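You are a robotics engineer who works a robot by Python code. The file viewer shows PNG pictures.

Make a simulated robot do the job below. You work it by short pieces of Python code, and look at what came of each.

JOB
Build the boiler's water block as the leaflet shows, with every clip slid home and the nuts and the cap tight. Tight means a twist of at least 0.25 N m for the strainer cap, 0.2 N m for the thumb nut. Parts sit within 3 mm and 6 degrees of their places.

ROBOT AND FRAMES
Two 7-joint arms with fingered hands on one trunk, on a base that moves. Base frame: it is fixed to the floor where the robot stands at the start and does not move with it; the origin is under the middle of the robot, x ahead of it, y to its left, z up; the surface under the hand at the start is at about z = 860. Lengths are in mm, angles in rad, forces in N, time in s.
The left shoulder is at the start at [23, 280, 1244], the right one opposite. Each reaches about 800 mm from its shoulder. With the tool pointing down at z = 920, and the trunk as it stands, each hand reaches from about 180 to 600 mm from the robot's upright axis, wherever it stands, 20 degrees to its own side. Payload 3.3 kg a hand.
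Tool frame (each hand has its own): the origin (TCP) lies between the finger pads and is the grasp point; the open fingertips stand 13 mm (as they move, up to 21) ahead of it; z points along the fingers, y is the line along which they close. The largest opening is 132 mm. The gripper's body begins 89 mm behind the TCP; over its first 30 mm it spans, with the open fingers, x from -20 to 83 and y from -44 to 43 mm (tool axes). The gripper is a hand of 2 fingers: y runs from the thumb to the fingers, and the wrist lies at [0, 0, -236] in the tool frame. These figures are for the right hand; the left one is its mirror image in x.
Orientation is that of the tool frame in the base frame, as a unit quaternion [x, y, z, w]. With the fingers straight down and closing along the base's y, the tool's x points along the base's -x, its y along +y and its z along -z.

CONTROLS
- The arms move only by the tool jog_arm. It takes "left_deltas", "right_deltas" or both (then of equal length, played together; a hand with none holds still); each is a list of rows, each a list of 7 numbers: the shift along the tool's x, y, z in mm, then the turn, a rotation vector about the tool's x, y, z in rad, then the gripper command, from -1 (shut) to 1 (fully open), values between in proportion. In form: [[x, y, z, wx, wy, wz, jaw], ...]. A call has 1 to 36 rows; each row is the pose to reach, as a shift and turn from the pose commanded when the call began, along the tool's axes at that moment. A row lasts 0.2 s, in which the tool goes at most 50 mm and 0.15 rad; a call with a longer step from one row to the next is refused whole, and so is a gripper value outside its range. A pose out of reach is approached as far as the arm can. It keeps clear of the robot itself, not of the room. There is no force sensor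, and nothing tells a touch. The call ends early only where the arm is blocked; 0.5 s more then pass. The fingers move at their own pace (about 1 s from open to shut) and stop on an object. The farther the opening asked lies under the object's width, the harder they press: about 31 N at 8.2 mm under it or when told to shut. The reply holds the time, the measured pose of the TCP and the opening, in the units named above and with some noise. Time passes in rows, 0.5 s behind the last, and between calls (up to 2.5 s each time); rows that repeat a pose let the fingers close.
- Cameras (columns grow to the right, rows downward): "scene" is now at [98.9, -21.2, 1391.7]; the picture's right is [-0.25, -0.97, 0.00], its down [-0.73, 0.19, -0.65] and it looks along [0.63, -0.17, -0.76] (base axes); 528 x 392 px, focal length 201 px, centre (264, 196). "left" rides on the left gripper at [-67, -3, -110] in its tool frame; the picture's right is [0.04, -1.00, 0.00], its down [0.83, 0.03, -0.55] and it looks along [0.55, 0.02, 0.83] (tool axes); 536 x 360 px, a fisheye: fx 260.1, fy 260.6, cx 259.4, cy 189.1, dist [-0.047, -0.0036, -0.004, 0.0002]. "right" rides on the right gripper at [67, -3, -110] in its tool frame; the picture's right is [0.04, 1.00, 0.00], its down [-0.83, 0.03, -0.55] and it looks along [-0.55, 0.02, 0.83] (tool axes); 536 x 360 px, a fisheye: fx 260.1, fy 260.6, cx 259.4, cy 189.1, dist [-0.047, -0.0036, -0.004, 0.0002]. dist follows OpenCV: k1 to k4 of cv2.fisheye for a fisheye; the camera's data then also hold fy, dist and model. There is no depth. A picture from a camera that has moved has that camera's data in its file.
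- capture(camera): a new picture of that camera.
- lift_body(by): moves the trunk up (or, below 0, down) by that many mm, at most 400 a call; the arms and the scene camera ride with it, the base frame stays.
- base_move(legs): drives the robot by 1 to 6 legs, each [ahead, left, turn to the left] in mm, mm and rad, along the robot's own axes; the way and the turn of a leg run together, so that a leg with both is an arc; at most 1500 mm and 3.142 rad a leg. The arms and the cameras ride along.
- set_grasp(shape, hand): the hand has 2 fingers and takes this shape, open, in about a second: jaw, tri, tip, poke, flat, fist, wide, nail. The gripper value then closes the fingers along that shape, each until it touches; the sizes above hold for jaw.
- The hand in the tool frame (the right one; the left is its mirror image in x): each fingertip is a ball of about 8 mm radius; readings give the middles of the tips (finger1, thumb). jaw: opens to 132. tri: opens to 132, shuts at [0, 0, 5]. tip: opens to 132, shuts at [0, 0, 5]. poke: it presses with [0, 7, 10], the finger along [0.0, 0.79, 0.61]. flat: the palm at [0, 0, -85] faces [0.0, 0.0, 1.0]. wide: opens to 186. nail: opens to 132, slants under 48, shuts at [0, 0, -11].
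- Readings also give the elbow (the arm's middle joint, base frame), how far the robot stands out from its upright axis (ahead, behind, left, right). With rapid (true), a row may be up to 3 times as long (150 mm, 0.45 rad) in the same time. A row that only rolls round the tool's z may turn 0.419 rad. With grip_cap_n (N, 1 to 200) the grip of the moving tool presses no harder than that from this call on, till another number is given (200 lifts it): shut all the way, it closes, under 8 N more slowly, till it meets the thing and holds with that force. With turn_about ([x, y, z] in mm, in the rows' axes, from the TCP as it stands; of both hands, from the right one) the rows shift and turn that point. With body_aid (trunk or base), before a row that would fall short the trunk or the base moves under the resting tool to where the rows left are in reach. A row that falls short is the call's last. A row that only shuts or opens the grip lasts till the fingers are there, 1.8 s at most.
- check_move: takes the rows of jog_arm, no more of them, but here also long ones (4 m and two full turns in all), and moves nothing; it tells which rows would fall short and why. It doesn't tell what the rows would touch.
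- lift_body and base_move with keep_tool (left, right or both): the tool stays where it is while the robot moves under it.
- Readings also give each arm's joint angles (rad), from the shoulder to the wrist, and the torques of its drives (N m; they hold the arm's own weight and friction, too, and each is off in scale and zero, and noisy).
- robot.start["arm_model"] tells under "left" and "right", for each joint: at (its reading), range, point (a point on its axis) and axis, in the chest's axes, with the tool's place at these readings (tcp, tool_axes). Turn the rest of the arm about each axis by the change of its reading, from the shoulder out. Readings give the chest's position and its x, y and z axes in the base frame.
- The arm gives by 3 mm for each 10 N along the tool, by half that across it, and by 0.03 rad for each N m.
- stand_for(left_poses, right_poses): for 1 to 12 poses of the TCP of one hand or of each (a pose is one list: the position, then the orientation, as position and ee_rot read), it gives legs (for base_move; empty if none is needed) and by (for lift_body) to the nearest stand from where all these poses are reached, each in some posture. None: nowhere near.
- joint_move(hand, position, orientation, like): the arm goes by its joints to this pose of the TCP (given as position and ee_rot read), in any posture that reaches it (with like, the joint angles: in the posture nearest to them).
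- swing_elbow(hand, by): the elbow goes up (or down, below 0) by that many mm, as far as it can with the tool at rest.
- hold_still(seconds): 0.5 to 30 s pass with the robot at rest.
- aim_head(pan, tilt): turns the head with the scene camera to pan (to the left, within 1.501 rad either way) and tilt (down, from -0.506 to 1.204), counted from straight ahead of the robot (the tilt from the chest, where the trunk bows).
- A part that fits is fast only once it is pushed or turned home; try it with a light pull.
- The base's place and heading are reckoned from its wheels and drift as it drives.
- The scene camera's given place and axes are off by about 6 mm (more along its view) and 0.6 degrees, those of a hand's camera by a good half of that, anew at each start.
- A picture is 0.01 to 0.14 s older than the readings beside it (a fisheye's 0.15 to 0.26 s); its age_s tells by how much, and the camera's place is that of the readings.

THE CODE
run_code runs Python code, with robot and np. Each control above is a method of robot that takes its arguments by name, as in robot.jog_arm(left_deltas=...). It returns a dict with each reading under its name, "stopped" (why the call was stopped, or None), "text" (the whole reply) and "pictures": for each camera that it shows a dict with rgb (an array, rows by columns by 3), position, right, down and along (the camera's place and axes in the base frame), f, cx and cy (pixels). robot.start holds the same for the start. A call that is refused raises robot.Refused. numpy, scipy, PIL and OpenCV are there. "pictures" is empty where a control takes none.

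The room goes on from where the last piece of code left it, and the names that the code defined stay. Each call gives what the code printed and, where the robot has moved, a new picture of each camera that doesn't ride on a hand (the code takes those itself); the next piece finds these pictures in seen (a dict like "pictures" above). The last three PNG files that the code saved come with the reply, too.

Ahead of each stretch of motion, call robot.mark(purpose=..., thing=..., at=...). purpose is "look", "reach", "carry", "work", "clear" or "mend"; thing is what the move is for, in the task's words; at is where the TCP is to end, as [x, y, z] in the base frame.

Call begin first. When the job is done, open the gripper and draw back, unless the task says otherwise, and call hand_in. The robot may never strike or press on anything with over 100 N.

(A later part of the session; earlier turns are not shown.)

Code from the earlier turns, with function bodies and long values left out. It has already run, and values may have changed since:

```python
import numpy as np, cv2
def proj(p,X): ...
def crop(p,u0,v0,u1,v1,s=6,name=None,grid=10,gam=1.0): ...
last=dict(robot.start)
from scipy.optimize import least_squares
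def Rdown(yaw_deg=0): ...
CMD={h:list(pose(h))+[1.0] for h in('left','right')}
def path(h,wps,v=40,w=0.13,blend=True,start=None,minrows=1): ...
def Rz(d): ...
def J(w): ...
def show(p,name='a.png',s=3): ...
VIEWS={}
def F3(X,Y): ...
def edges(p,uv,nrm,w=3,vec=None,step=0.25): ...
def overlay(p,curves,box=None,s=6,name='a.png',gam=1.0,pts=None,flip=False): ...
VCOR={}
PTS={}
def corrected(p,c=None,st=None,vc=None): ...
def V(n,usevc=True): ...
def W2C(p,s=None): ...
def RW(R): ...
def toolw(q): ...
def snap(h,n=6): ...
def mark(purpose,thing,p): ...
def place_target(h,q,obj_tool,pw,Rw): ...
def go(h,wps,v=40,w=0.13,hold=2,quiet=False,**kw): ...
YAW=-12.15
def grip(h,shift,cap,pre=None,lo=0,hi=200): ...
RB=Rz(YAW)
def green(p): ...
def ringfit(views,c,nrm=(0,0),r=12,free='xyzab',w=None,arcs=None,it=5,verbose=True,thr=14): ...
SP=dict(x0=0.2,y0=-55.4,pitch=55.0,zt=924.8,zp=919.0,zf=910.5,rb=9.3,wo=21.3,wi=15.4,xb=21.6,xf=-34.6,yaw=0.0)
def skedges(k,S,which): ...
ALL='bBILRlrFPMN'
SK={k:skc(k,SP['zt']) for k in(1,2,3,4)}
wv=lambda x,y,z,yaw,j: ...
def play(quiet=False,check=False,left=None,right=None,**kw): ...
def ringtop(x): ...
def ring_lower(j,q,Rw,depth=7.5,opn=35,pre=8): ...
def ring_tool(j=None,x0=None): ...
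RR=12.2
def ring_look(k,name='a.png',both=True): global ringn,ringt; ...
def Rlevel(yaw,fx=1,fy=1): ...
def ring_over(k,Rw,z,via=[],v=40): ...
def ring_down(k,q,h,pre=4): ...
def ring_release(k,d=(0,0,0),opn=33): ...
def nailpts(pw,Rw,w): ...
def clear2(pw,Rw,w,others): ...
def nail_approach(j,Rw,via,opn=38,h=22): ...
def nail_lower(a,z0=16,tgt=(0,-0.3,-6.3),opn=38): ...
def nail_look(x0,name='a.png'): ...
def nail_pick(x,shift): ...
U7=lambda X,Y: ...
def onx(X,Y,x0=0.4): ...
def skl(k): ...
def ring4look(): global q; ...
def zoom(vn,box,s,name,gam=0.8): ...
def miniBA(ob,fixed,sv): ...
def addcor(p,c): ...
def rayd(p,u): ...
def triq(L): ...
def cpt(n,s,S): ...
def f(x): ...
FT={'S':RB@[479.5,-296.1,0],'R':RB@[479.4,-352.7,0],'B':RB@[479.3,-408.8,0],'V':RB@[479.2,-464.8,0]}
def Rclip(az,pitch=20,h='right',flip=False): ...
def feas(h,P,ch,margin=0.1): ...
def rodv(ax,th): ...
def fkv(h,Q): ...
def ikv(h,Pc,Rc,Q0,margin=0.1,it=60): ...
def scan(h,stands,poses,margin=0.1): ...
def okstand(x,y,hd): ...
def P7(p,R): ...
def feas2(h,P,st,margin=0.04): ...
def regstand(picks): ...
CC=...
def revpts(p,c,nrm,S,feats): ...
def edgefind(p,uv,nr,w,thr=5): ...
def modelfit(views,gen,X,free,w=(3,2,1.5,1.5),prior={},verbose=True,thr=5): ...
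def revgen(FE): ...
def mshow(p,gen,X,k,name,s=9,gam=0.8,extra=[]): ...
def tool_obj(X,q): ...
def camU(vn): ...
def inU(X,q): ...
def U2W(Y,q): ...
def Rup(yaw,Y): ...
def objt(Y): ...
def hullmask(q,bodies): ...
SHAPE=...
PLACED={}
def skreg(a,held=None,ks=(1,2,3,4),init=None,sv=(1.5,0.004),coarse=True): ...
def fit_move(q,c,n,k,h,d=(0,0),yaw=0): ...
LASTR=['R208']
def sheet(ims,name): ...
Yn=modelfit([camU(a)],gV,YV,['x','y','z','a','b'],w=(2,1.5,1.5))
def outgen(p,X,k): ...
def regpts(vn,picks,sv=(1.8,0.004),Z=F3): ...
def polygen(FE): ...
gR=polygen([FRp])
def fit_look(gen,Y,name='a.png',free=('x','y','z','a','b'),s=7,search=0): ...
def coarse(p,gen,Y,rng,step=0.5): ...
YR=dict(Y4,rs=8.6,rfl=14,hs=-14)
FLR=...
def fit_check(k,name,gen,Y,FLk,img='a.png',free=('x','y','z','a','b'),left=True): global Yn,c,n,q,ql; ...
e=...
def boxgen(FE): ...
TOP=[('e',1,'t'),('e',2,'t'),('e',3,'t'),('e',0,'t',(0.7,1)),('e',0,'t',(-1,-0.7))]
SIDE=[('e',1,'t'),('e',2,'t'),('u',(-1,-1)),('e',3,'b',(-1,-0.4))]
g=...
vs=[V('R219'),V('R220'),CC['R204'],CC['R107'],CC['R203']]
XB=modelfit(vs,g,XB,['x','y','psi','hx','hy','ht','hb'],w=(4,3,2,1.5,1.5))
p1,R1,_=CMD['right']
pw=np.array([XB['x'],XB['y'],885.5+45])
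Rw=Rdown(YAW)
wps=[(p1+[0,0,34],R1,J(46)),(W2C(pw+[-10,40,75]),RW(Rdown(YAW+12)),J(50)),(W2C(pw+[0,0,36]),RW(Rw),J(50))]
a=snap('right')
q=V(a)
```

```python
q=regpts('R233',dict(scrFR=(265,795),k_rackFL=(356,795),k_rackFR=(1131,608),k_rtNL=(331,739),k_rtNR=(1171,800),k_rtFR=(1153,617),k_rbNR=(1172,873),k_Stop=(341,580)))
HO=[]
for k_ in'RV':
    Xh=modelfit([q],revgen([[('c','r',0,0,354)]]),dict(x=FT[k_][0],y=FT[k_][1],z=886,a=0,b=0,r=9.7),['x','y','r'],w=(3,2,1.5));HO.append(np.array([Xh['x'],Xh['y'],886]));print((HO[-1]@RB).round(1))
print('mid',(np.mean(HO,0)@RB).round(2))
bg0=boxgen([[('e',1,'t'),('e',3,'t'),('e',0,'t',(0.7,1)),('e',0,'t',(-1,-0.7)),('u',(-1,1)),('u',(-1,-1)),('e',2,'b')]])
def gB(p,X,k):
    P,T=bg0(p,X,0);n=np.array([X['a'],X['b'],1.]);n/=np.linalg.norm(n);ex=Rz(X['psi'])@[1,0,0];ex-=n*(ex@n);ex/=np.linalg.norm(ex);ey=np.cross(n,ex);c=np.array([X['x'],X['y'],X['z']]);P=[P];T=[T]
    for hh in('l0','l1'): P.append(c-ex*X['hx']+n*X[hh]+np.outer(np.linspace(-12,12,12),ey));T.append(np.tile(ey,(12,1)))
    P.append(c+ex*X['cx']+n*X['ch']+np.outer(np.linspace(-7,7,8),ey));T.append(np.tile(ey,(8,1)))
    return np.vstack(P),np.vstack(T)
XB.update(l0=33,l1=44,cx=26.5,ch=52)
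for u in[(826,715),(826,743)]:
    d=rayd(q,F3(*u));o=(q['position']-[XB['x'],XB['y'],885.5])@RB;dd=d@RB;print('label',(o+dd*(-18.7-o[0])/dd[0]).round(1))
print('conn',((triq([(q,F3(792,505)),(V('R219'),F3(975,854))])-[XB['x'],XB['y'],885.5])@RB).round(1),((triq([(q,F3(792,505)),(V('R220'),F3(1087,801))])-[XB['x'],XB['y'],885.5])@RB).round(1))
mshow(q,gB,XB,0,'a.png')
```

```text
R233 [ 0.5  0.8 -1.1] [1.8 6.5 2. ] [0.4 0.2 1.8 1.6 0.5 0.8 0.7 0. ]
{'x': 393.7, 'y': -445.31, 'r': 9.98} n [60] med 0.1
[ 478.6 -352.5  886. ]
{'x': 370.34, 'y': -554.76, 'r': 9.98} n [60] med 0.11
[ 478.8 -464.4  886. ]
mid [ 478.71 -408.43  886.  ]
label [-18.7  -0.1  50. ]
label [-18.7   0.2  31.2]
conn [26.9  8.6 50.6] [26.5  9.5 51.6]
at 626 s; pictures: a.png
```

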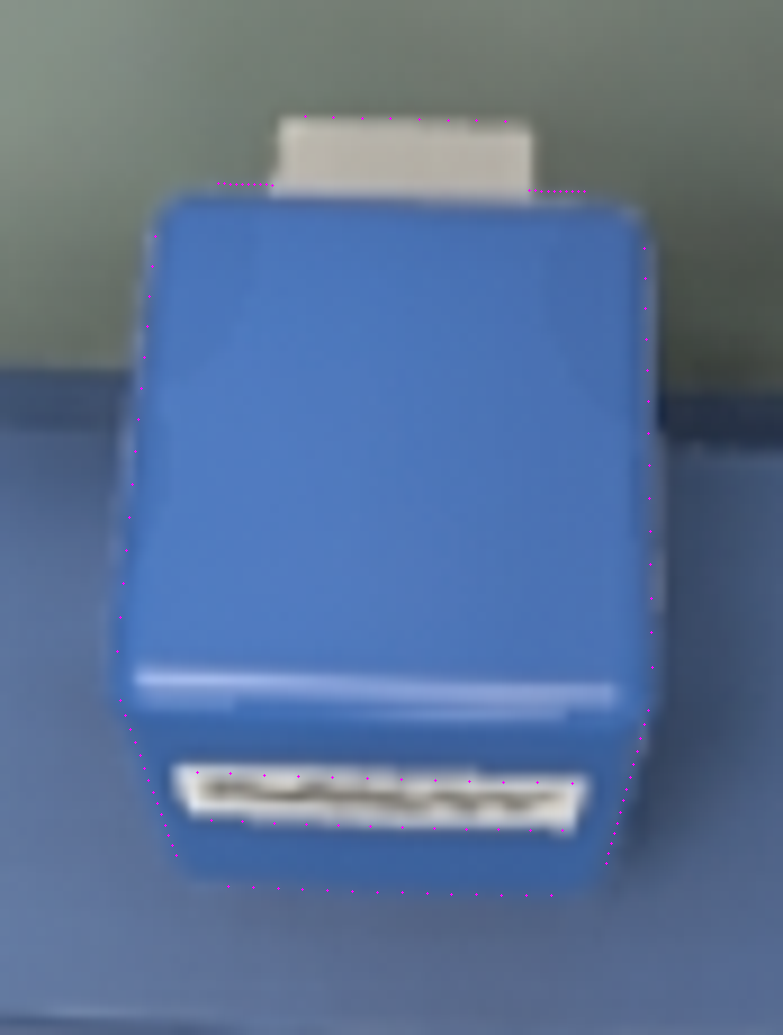

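```python
cB=np.mean(HO,0);XB.update(x=cB[0],y=cB[1],l1=45,l0=33.5,ch=51,ht=56.5)
XB=modelfit([q],gB,XB,['psi','hy','ht','hb','l0','l1','cx'],w=(2,1.5,1.5))
p,R=place_target('right',q,[0,-0.4,45],[XB['x'],XB['y'],885.5],Rdown(YAW))
go('right',[(p,R,J(50))],v=14,hold=2)
a=snap('right');show(V(a),'a.png');aB=a
```

```text
{'psi': -10.79, 'hy': 16.58, 'ht': 56.46, 'hb': 14.04, 'l0': 33.87, 'l1': 46.37, 'cx': 27.28} n [122] med 0.25
t=627.0 stopped=None
 right p=[ 381.  -500.4  930.3] err=[-0.6 -1.3 -0.8] rot_err=[-0.001 -0.001 -0.002] w=49.6 q=[ 1.46  0.59 -1.96  1.16 -1.11  0.08  0.49]
pic-reading [1.1 0.3 1.7]
R234
at 627 s; pictures: scene, a.png
```

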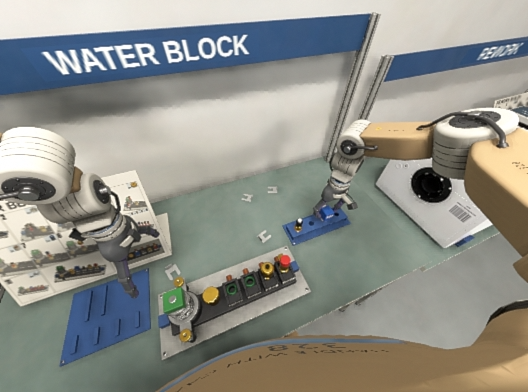

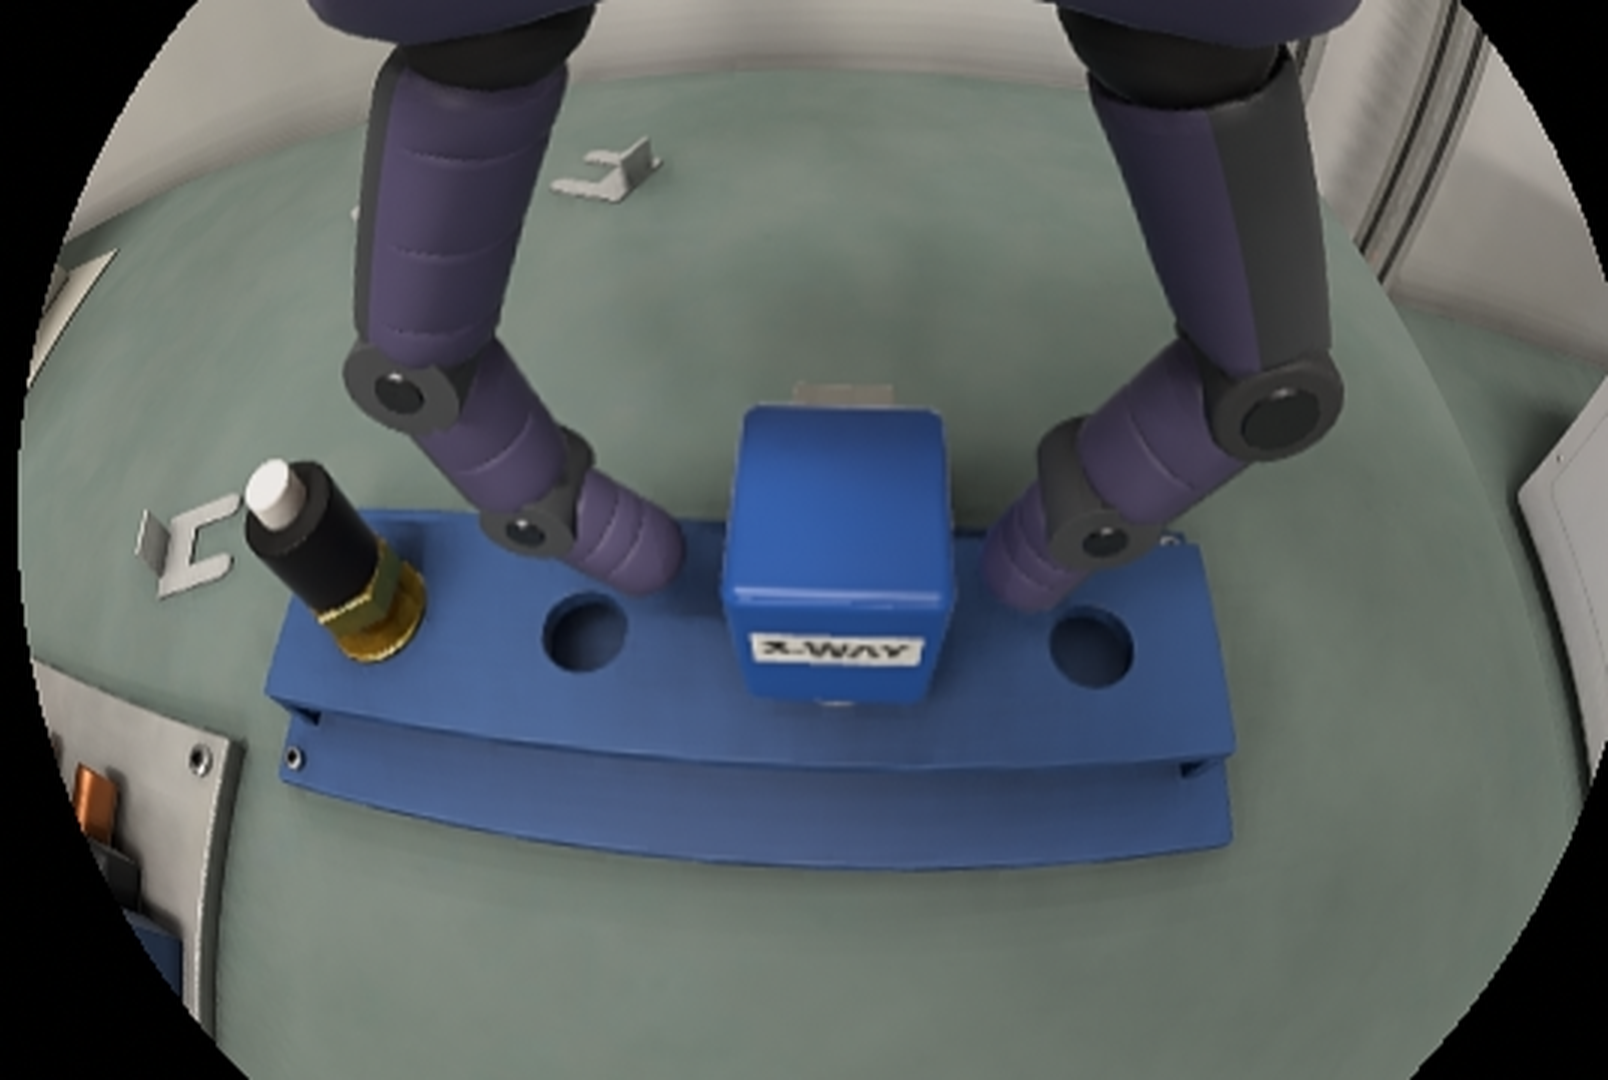

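```python
PTS['hR'],PTS['hV']=HO
q=V(aB);pk=dict(scrFR=(199,757),k_rackFL=(294,757),k_rtNL=(265,691),k_rtNR=(1235,751),k_rtFR=(1198,546),k_rbNR=(1231,842),k_Stop=(267,487),hR=(585,632),hV=(1091,646))
q=regpts(aB,pk)
hh=[modelfit([q],revgen([[('c','r',0,0,354)]]),dict(x=h_[0],y=h_[1],z=886,a=0,b=0,r=10),['x','y'],w=(3,2,1.5)) for h_ in HO]
cB=np.mean([[h_['x'],h_['y']] for h_ in hh],0);print(cB,np.hypot(hh[0]['x']-hh[1]['x'],hh[0]['y']-hh[1]['y']),np.degrees(np.arctan2(hh[0]['y']-hh[1]['y'],hh[0]['x']-hh[1]['x']))-90)
XB2=modelfit([q],gB,dict(XB,x=cB[0],y=cB[1]),['psi','hy','ht','hb','l0','l1','cx'],w=(3,2,1.5,1.5))
YB0=inU(XB2,q);tp,tR=toolw(q);YB0['psi']=XB2['psi']-np.degrees(np.arctan2(-tR[1,0],-tR[0,0]));print({k:round(YB0[k],3) for k in('x','y','z','a','b','psi')})
Yt=modelfit([camU(aB)],gB,YB0,['x','y','z','a','b','psi'],w=(2,1.5,1.5));mshow(camU(aB),gB,Yt,0,'c.png',s=7)
assert abs(YB0['x'])<3 and abs(YB0['y'])<3
p1=grip('right',[0,float(np.clip(YB0['y']+0.4,-2,2)),0],25,lo=24,hi=37);R1=CMD['right'][1]
a,Y3=fit_look(gB,dict(YB0,y=-0.4),'b.png',free=('x','y','z','a','b','psi'),search=2)
mark('carry','3-way valve (blue box)',W2C(np.r_[SK[1][:2],959]))
play(right=[[p1+[0,0,z],R1,-1] for z in(3,9,18,28,34,36,36)])
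a,Y4=fit_look(gB,Y3,free=('x','y','z','a','b','psi'),search=1.5);print(last['right_width'])
```

```text
R234 [0.4 1.5 0.2] [-0.   7.8  1.2] [0.1 0.1 1.5 0.3 0.5 0.5 0.9 0.3 0.3]
{'x': 393.9, 'y': -445.29} n [60] med 0.12
{'x': 370.27, 'y': -555.14} n [60] med 0.16
[ 382.087 -500.216] 112.36634181125953 -12.141093388933953
{'psi': -12.31, 'hy': 16.85, 'ht': 56.02, 'hb': 14.71, 'l0': 34.99, 'l1': 45.91, 'cx': 27.22} n [121] med 0.16
{'x': np.float64(1.496), 'y': np.float64(-1.166), 'z': np.float64(-45.375), 'a': np.float64(-0.001), 'b': np.float64(-0.006), 'psi': np.float64(0.085)}
{'x': 1.57, 'y': -1.17, 'z': -45.43, 'a': -0.002, 'b': -0.007, 'psi': 0.02} n [121] med 0.15
t=628.7 stopped=None
 right p=[ 381.6 -500.9  930.8] err=[ 0.2 -1.  -0.3] rot_err=[-0.001 -0.001 -0.002] w=29.8 q=[ 1.46  0.59 -1.96  1.15 -1.11  0.08  0.49]
[[0.2, 22.9, 4.5], [0.5, -19.4, 4.7]]
pic-reading [ 0.1 -1.   0. ]
R235
{'x': 1.0, 'y': 0.34, 'z': -44.95, 'a': 0.006, 'b': 0.025, 'psi': -0.34} n [121] med 0.23
t=630.3 stopped=None
 right p=[ 379.5 -500.   968.5] err=[-1.9 -0.1  1.4] rot_err=[-0.001 -0.001 -0.002] w=29.8 q=[ 1.54  0.63 -1.96  1.24 -1.17  0.09  0.53]
pic-reading [ 0.4 -0.9  1.3]
R236
{'x': 0.77, 'y': 0.44, 'z': -44.95, 'a': 0.012, 'b': 0.024, 'psi': -0.01} n [122] med 0.29
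29.8
at 630 s; pictures: scene, c.png, b.png, a.png
```

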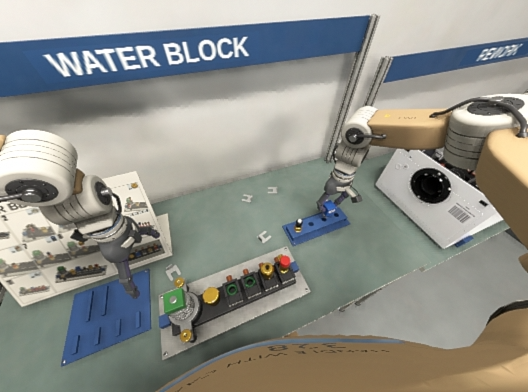

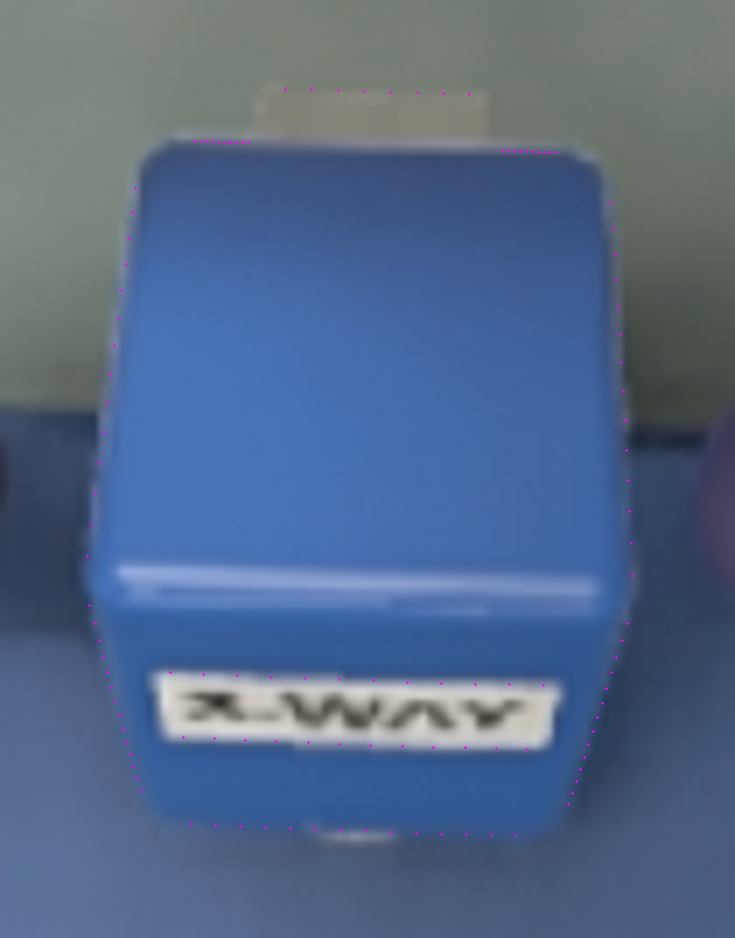

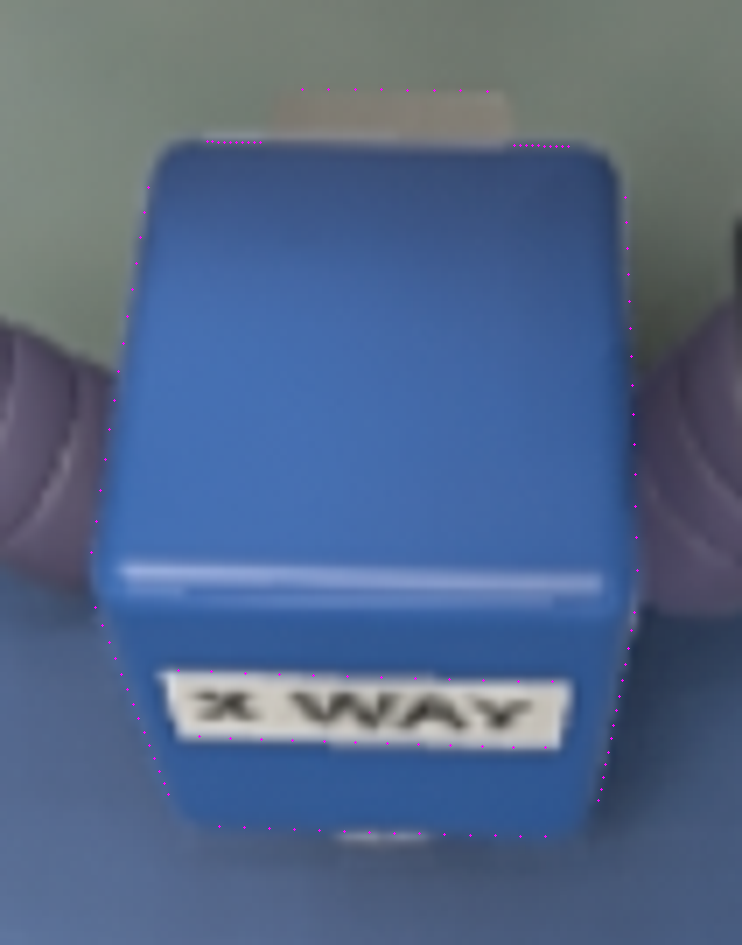

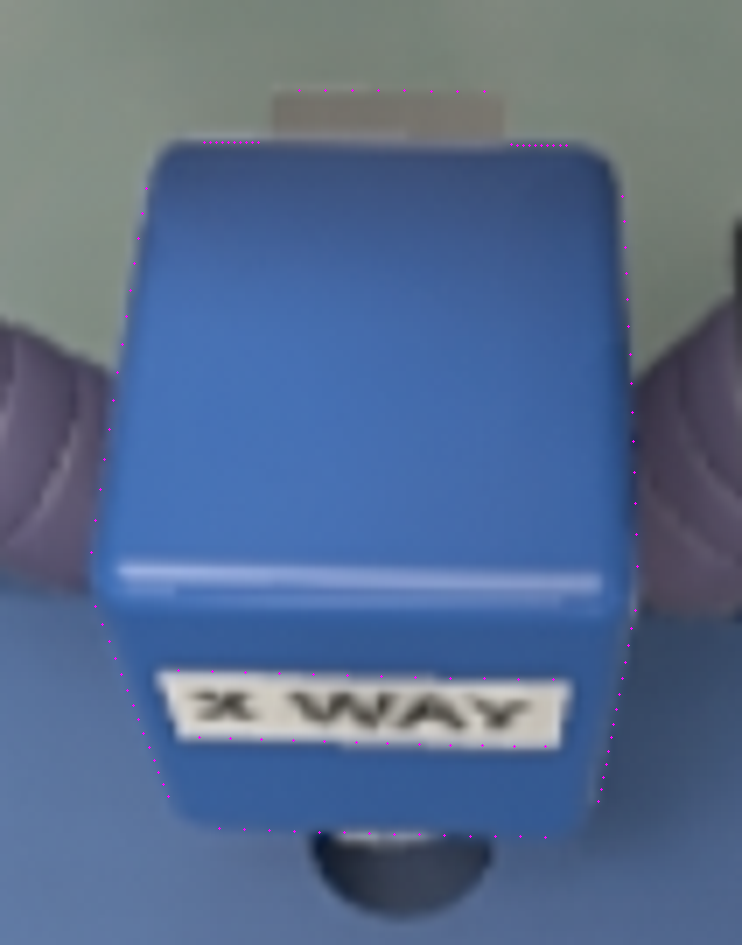

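```python
YB=dict(Y4,x=0.95,y=0.4,z=-45.0,a=0.007,b=0.024,psi=-0.1,rs=8.6,rfl=14,hs=-14)
Rw=Rup(YAW,YB);pw=SK[1]+[0,0,19]-Rw@objt(YB)
wps=[wv(388,-478,1014,YAW,-1),wv(405,-190,1014,YAW,-1),(W2C(pw+[10,-8,16]),RW(Rw),-1),(W2C(pw),RW(Rw),-1)]
play(right=path('right',wps),check=True)
go('right',wps,v=45,hold=3)
FLB=[('s','rs',-14,-7),('c','rfl',1.2,60,120),('c','rfl',1.2,240,300),('c','rs','hs',-60,60)]
e=fit_check(1,'B',gB,YB,FLB,free=('x','y','z','a','b','psi'));show(q,'b.png')
```

```text
every row is in reach
right fingertips at the last pose, as now bent (base frame): [[352.0, -72.0, 983.0], [343.0, -114.0, 983.0]]
t=634.5 stopped=None
 right p=[347.2 -93.8 988.8] err=[-0.1 -0.9  1.2] rot_err=[ 0.003  0.003 -0.002] w=29.8 q=[ 1.58 -0.26 -1.91  1.56 -1.2  -0.    1.69]
pic-reading [ 0.9 -0.7  0.4]
R237
{}
R237 [11.4  3.3 -0.8] [-0.5 54.6 -1.3] n 96
med px 0.26
{'x': 0.9, 'y': 1.22, 'z': -45.5, 'a': 0.017, 'b': 0.008, 'psi': 0.12} n [121] med 0.21
kept [ 2.75  2.61 16.18] [0.056 0.01  1.   ]
new [ 2.68  3.44 15.7 ] [ 0.066 -0.006  1.   ]
pic-reading [ 0.3 -0.2 -0.9]
L238
{}
L238 [3.9 3.1 1. ] [4.3 6.4 0.7] n 54
med px 0.21
at 634 s; pictures: scene, a.png, b.png
```

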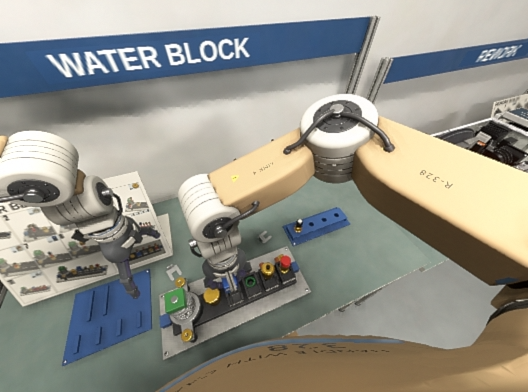

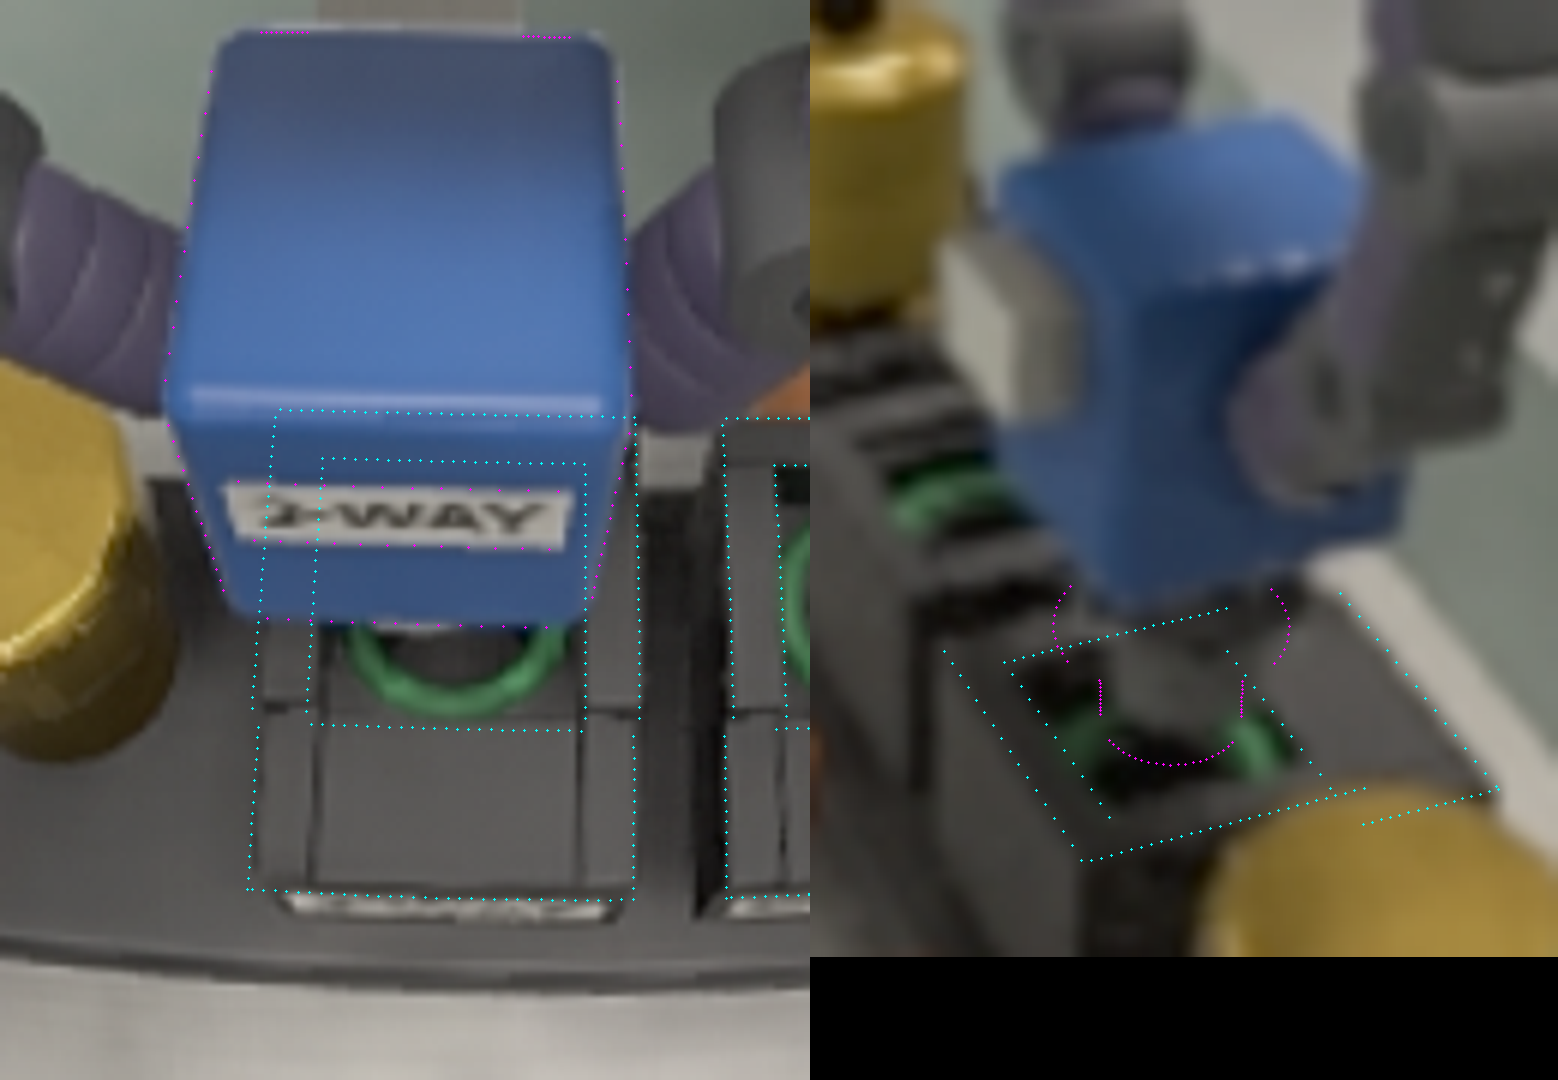

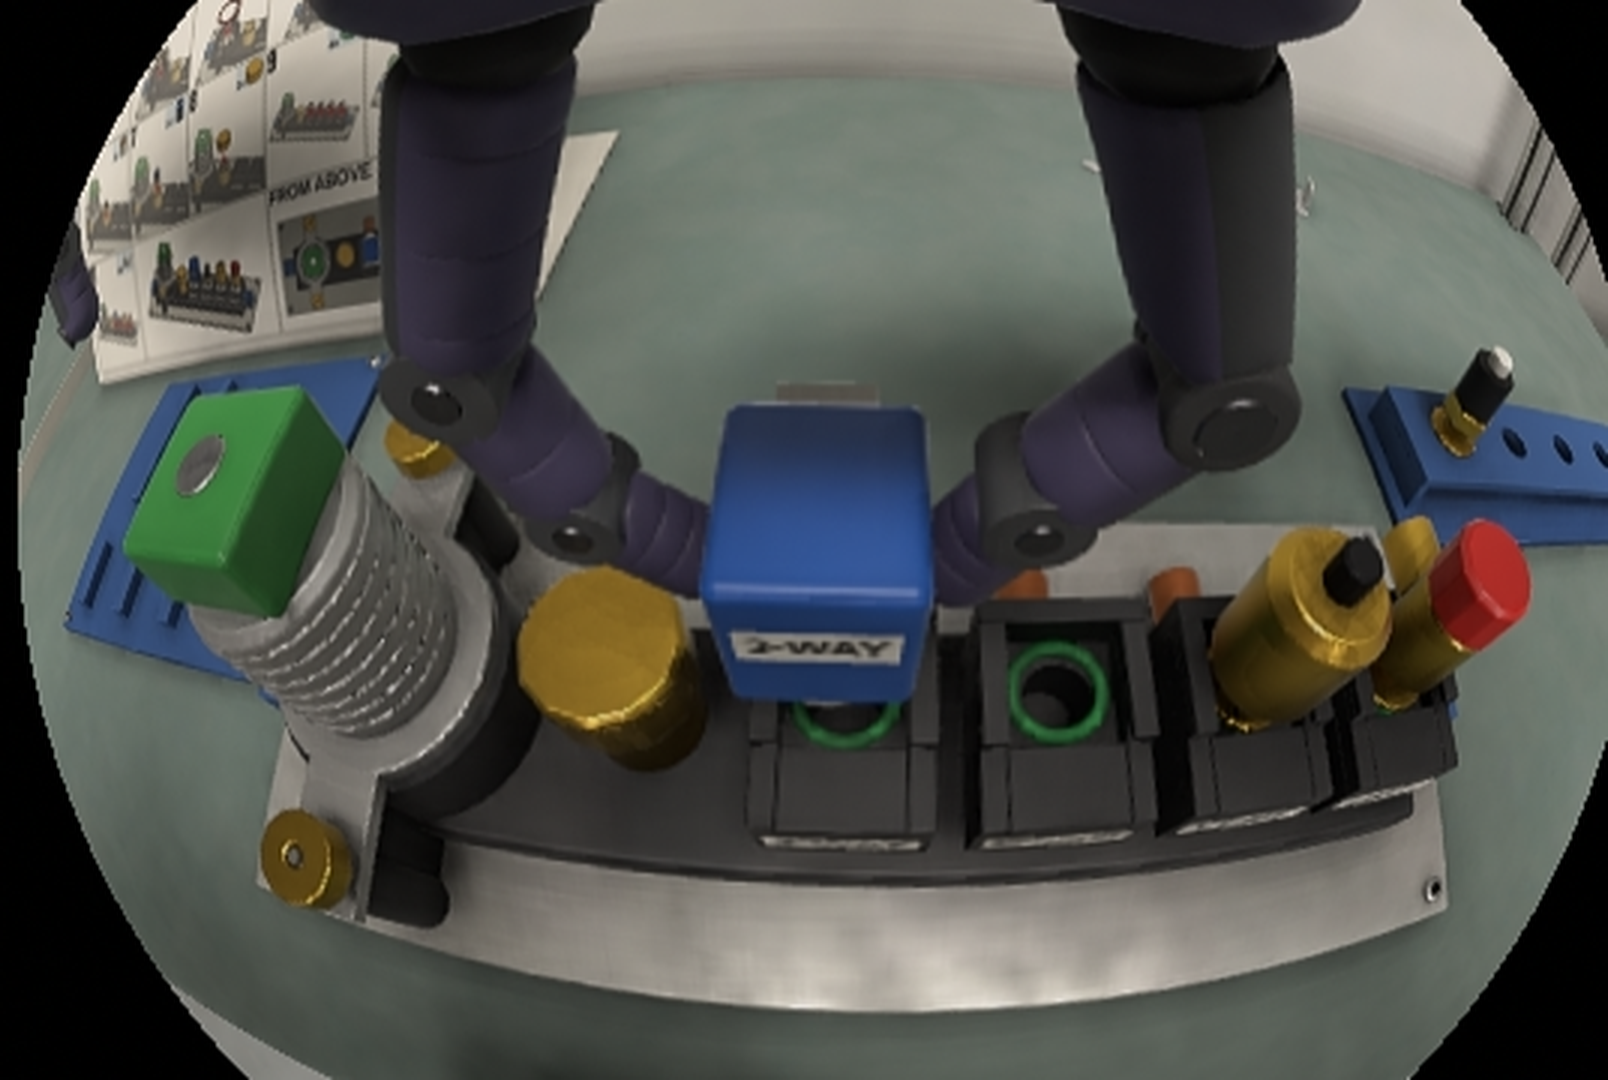

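```python
def occmask(a,q,held=None,extra=[]):
    B=[(SK[k]+[0,0,-10],SHAPE[n]) for n,k in PLACED.items()]+[([359.5,-37.2,0],[(22,920),(22,940)])]+extra
    if held is not None: B.append((held[0](q),SHAPE[held[1]]))
    m=hullmask(q,B);im=VIEWS[a]['rgb'].astype(float);m|=((im[...,2]-im[...,1]>7)&(im[...,0]-im[...,1]>2)).astype(np.uint8)|(green(VIEWS[a])>18).astype(np.uint8)
    return m
def skreg(a,held=None,ks=(1,2,3,4),init=None,sv=(2.0,0.004),coarse=True,picks=None,mask=None,which=ALL,verbose=True):
    p=VIEWS[a];x=np.array(init if init is not None else np.zeros(6),float);x0=x.copy() if not coarse else np.zeros(6)
    X=np.array([PTS[n] for n in picks]) if picks else None;U=np.array([F3(*u) for u in picks.values()]) if picks else None
    rob=lambda r:np.sign(r)*np.sqrt(np.log1p(r*r));pr=lambda x:(x-x0)/np.repeat(sv,3)
    pk=lambda x:rob(((proj(corrected(p,vc=x),X)-U)/0.5).ravel())*1.5 if picks else np.zeros(0)
    XS=[1,1,1,.003,.003,.003]
    if picks: x=least_squares(lambda x:np.r_[((proj(corrected(p,vc=x),X)-U)/0.6).ravel(),pr(x)],x,x_scale=XS).x
    q=corrected(p,vc=x);m=occmask(a,q,held)
    if mask is not None: m|=mask(q)
    m=cv2.dilate(m,np.ones((5,5)));ex=lambda uv:m[np.clip(uv[:,1].round().astype(int),0,359),np.clip(uv[:,0].round().astype(int),0,535)]>0
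    E=[skedges(k,SP,which) for k in ks];P=np.vstack([e[0] for e in E]);T=np.vstack([e[1] for e in E])
    uv0=proj(q,P);keep=(uv0[:,0]>10)&(uv0[:,0]<526)&(uv0[:,1]>10)&(uv0[:,1]<350)&~ex(uv0);P=P[keep];T=T[keep]
    t2=proj(q,P+.2*T)-uv0[keep];nr=np.c_[t2[:,1],-t2[:,0]];nr/=np.linalg.norm(nr,axis=1)[:,None]
    if coarse and not picks:
        g=cv2.GaussianBlur(np.log(p['rgb'].mean(2)+12).astype(np.float32),(0,0),0.7);gx=cv2.Sobel(g,cv2.CV_32F,1,0);gy=cv2.Sobel(g,cv2.CV_32F,0,1);best=(-1,)
        for dx in np.arange(-3.5,3.6,.5):
            for dy in np.arange(-3.5,3.6,.5):
                vc=x+np.r_[RB@[dx,dy,0],0,0,0];uv=proj(corrected(p,vc=vc),P).astype(np.float32)
                s=np.sqrt(np.abs(cv2.remap(gx,uv[None,:,0],uv[None,:,1],1)[0]*nr[:,0]+cv2.remap(gy,uv[None,:,0],uv[None,:,1],1)[0]*nr[:,1])).mean()*(1-0.004*(dx*dx+dy*dy))
                if s>best[0]: best=(s,vc)
        x=best[1]
    for w in(2.5,2,1.5,1.5):
        e,g=edges(corrected(p,vc=x),proj(corrected(p,vc=x),P),nr,w,None);ok=g>4
        s=least_squares(lambda x:np.r_[0.7*rob(((proj(corrected(p,vc=x),P)-e)*nr).sum(1)[ok]/0.45),pk(x),pr(x)],x,x_scale=XS);x=s.x
    VCOR[a]=x;q=V(a);r=np.abs(((proj(q,P)-e)*nr).sum(1)[ok])
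    if verbose: print(a,x[:3].round(1),(x[3:]*1e3).round(1),'n',ok.sum(),'med',np.median(r).round(2),np.linalg.norm(proj(q,X)-U,axis=1).round(1) if picks else '')
    return q
q=skreg('R237',(lambda q:U2W(YB,q)[0],'B'),picks=dict(studN=(294,856),scrNR=(1434,888),trayFR=(377,360),trayNL=(70,617),k_Stop=(1500,358)))
for nm,YY in(('kept',YB),('new',Yn)): c,n=U2W(YY,q);print(nm,((c-SK[1])@RB).round(2),(n/n[2]@RB).round(3))
x=ringfit([q],SK[1]+[0,0,-11.8],free='xy',r=RR,arcs=[[(110,230)]]);print(((x[:3]-SK[1])@RB).round(2))
x=ringfit([q],SK[2]+[0,0,-11.8],free='xy',r=RR);print(((x[:3]-SK[2])@RB).round(2))
overlay(q,[proj(q,np.vstack([skl(j) for j in(1,2,3,4)]))],box=(40,60,310,190),s=6,name='a.png',flip=True,gam=0.6)
ql=V('L238');c,n=U2W(YB,q);XW=dict(YB,x=c[0],y=c[1],z=c[2],a=n[0],b=n[1]);gl=revgen([FLB]);u=proj(ql,SK[1][None])[0].astype(int)
overlay(ql,[proj(ql,gl(ql,XW,0)[0]),proj(ql,skl(1)[::2])],box=(u[0]-34,u[1]-22,u[0]+34,u[1]+40),s=14,name='b.png',flip=True,gam=0.55)
```

```text
R237 [-0.2  4.1 -0.4] [-0.  -0.7 -0.5] n 97 med 0.19 [0.3 0.8 0.5 0.2 1.6]
kept [-0.42  2.84 20.05] [ 0.002 -0.002  1.   ]
new [-0.47  3.67 19.57] [ 0.012 -0.018  1.   ]
ring [348.07 -91.35 911.85  12.2 ] [0. 0.] tilt 0.0 n [20] med 0.08
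[  0.28   0.33 -11.8 ]
ring [ 337.68 -144.69  911.85   12.2 ] [0. 0.] tilt 0.0 n [60] med 0.08
[  1.35   0.2  -11.8 ]
at 634 s; pictures: a.png, b.png
```

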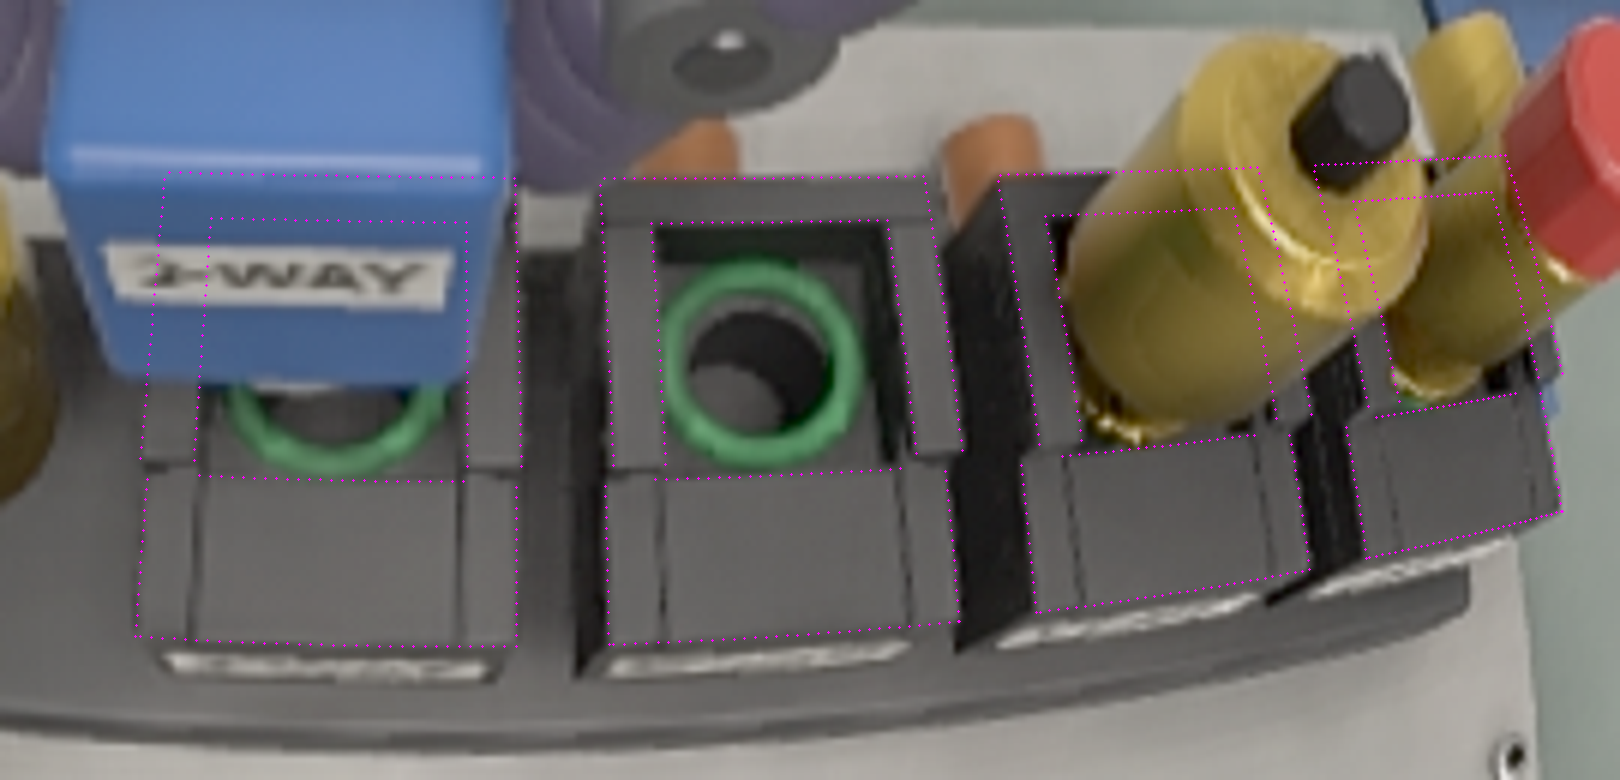

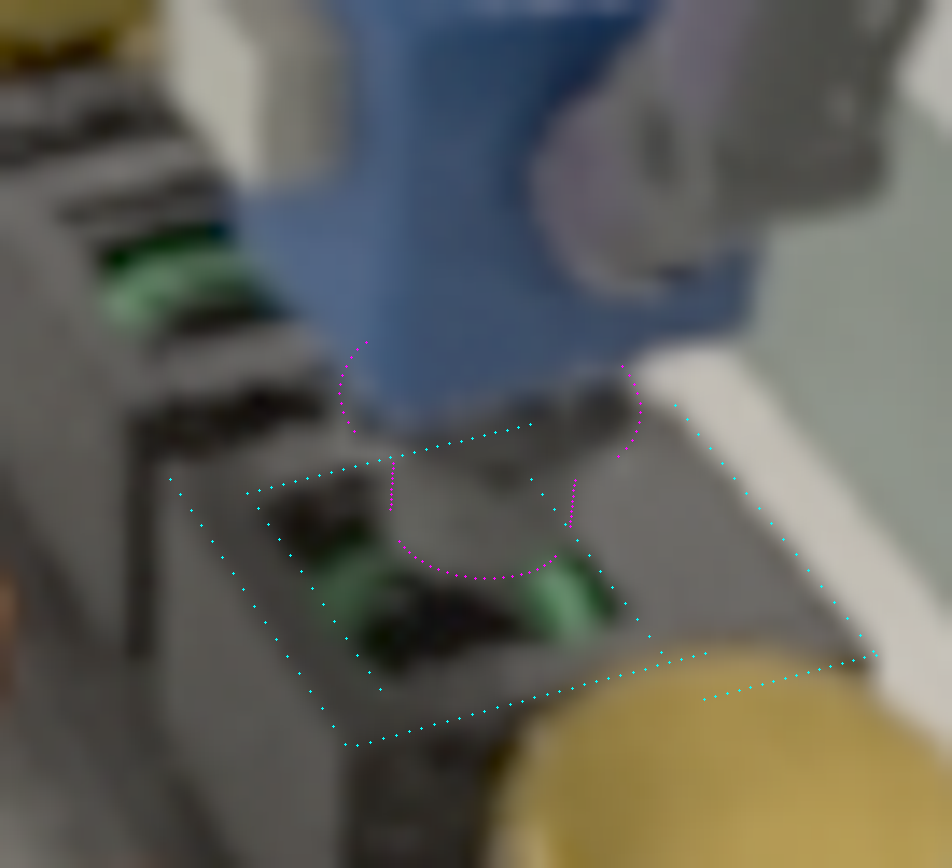

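```python
def shift(v0,v1,box):
    A=cv2.cvtColor(VIEWS[v0]['rgb'],cv2.COLOR_RGB2GRAY).astype(np.float32);B=cv2.cvtColor(VIEWS[v1]['rgb'],cv2.COLOR_RGB2GRAY).astype(np.float32)
    W=np.eye(2,3,dtype=np.float32);W[:,2]=box[:2];cc,W=cv2.findTransformECC(A[box[1]:box[3],box[0]:box[2]],B,W,cv2.MOTION_TRANSLATION,(3,100,1e-5),None,1);return (W[:,2]-box[:2]).round(2),round(cc,2)
print(shift('R236','R237',(231,134,297,154)),shift('R235','R237',(231,134,297,154)),shift('R234','R235',(231,134,297,154)))
for vn in('R234','R235','R236','R237'):
    im=VIEWS[vn]['rgb'].astype(float);s=(im[122:129,240:285,0]-0.6*im[122:129,240:285,2]).max(0);s=np.clip(s-np.percentile(s,50),0,None)**2;print(vn,(s*np.arange(240,285)).sum()/s.sum())
for Y_ in(YB0,Y3,Y4,Yn): print(proj(camU('R237'),np.array([[Y_['x']-14,Y_['y'],Y_['z']+2]])))
sheet([crop(VIEWS[vn],225,112,305,160,s=8,gam=0.7,grid=0).rotate(180) for vn in('R235','R237')],'a.png')
```

```text
(array([-0.36,  0.43]), 0.94) (array([-0.15,  0.43]), 0.94) (array([6.44, 0.23]), 0.97)
R234 256.45583987892866
R235 261.53863802993055
R236 261.4924697123635
R237 264.53695463525406
[[256.954 124.859]]
[[259.462 124.419]]
[[259.65  124.063]]
[[260.907 124.022]]
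at 634 s; pictures: a.png
```

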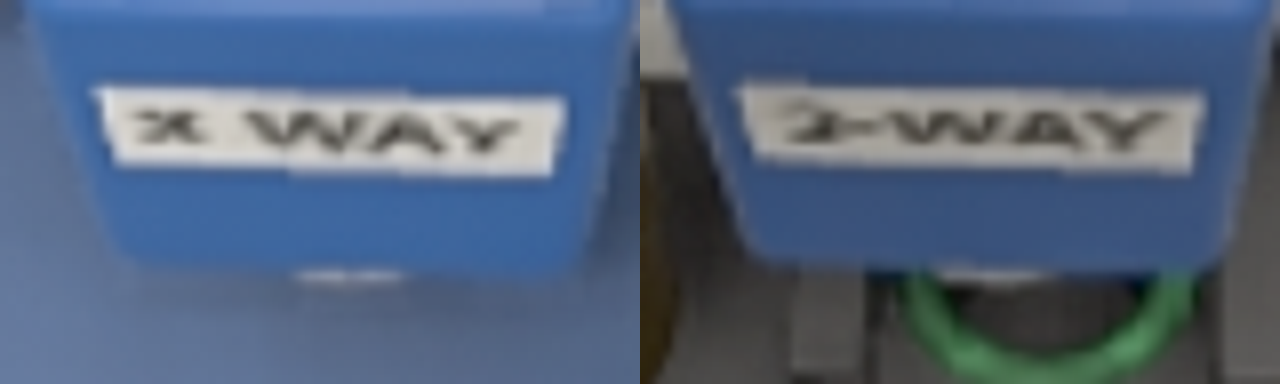

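```python
YB.update(y=0.7,b=0.018,a=0.009)
def fit_check(k,name,gen,Y,FLk,img='a.png',free=('x','y','z','a','b'),left=True):
    global q,ql,Yn,c,n
    a=snap('right');q=skreg(a,(lambda q:U2W(Y,q)[0],name),init=VCOR[LASTR[0]]);LASTR[0]=a;qu=camU(a)
    Yn=modelfit([qu],gen,Y,list(free),w=(2,1.5,1.5))
    for nm,YY in(('new',Yn),('kept',Y)): c,n=U2W(YY,q);print(nm,((c-SK[k])@RB).round(2),(n/n[2]@RB).round(3))
    ims=[overlay(q,[proj(qu,gen(qu,Yn,0)[0]),proj(q,np.vstack([skl(j) for j in(1,2,3,4)]))],box=(195,50,330,230),s=6,name=None,flip=True,gam=0.7)]
    if left:
        b=snap('left');ql=skreg(b,(lambda q_:c,name),init=VCOR['L218'],coarse=False)
        XW=dict(Y);XW.update(x=c[0],y=c[1],z=c[2],a=n[0]/n[2],b=n[1]/n[2]);gl=revgen([FLk])
        uv=proj(ql,gl(ql,XW,0)[0]);u=proj(ql,SK[k][None])[0].astype(int)
        ims.append(overlay(ql,[uv,proj(ql,skl(k)[::2])],box=(u[0]-34,u[1]-22,u[0]+34,min(360,u[1]+65)),s=11,name=None,flip=True,gam=0.6))
    sheet(ims,img);return (c-SK[k])@RB
LASTR=['R237'];c,n=U2W(YB,q);p,R=fit_move(q,c,n,1,7.0,(0.1,0.2))
go('right',[(p,R,-1)],v=7,w=0.02,hold=2)
e=fit_check(1,'B',gB,YB,FLB,free=('x','y','z','a','b','psi'))
```

```text
t=635.7 stopped=None
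 right p=[346.1 -98.4 975.8] err=[-1.  -2.9  1.2] rot_err=[ 0.007 -0.004 -0.002] w=29.8 q=[ 1.55 -0.26 -1.94  1.54 -1.18 -0.04  1.68]
pic-reading [ 0.9 -0.3 -0.6]
R239
R239 [ 1.8  2.5 -0.3] [0.3 0.2 1.1] n 87 med 0.23 
{'x': 0.73, 'y': 1.06, 'z': -45.39, 'a': 0.02, 'b': 0.011, 'psi': -0.05} n [120] med 0.22
new [ 1.65 -2.08  6.21] [ 0.008 -0.013  1.   ]
kept [ 1.86 -2.45  6.6 ] [-0.003 -0.006  1.   ]
pic-reading [ 0.3 -0.2 -0.8]
L240
L240 [3.9 3.2 0.7] [ 4.3  6.1 -0.7] n 36 med 0.19
at 636 s; pictures: scene, a.png
```

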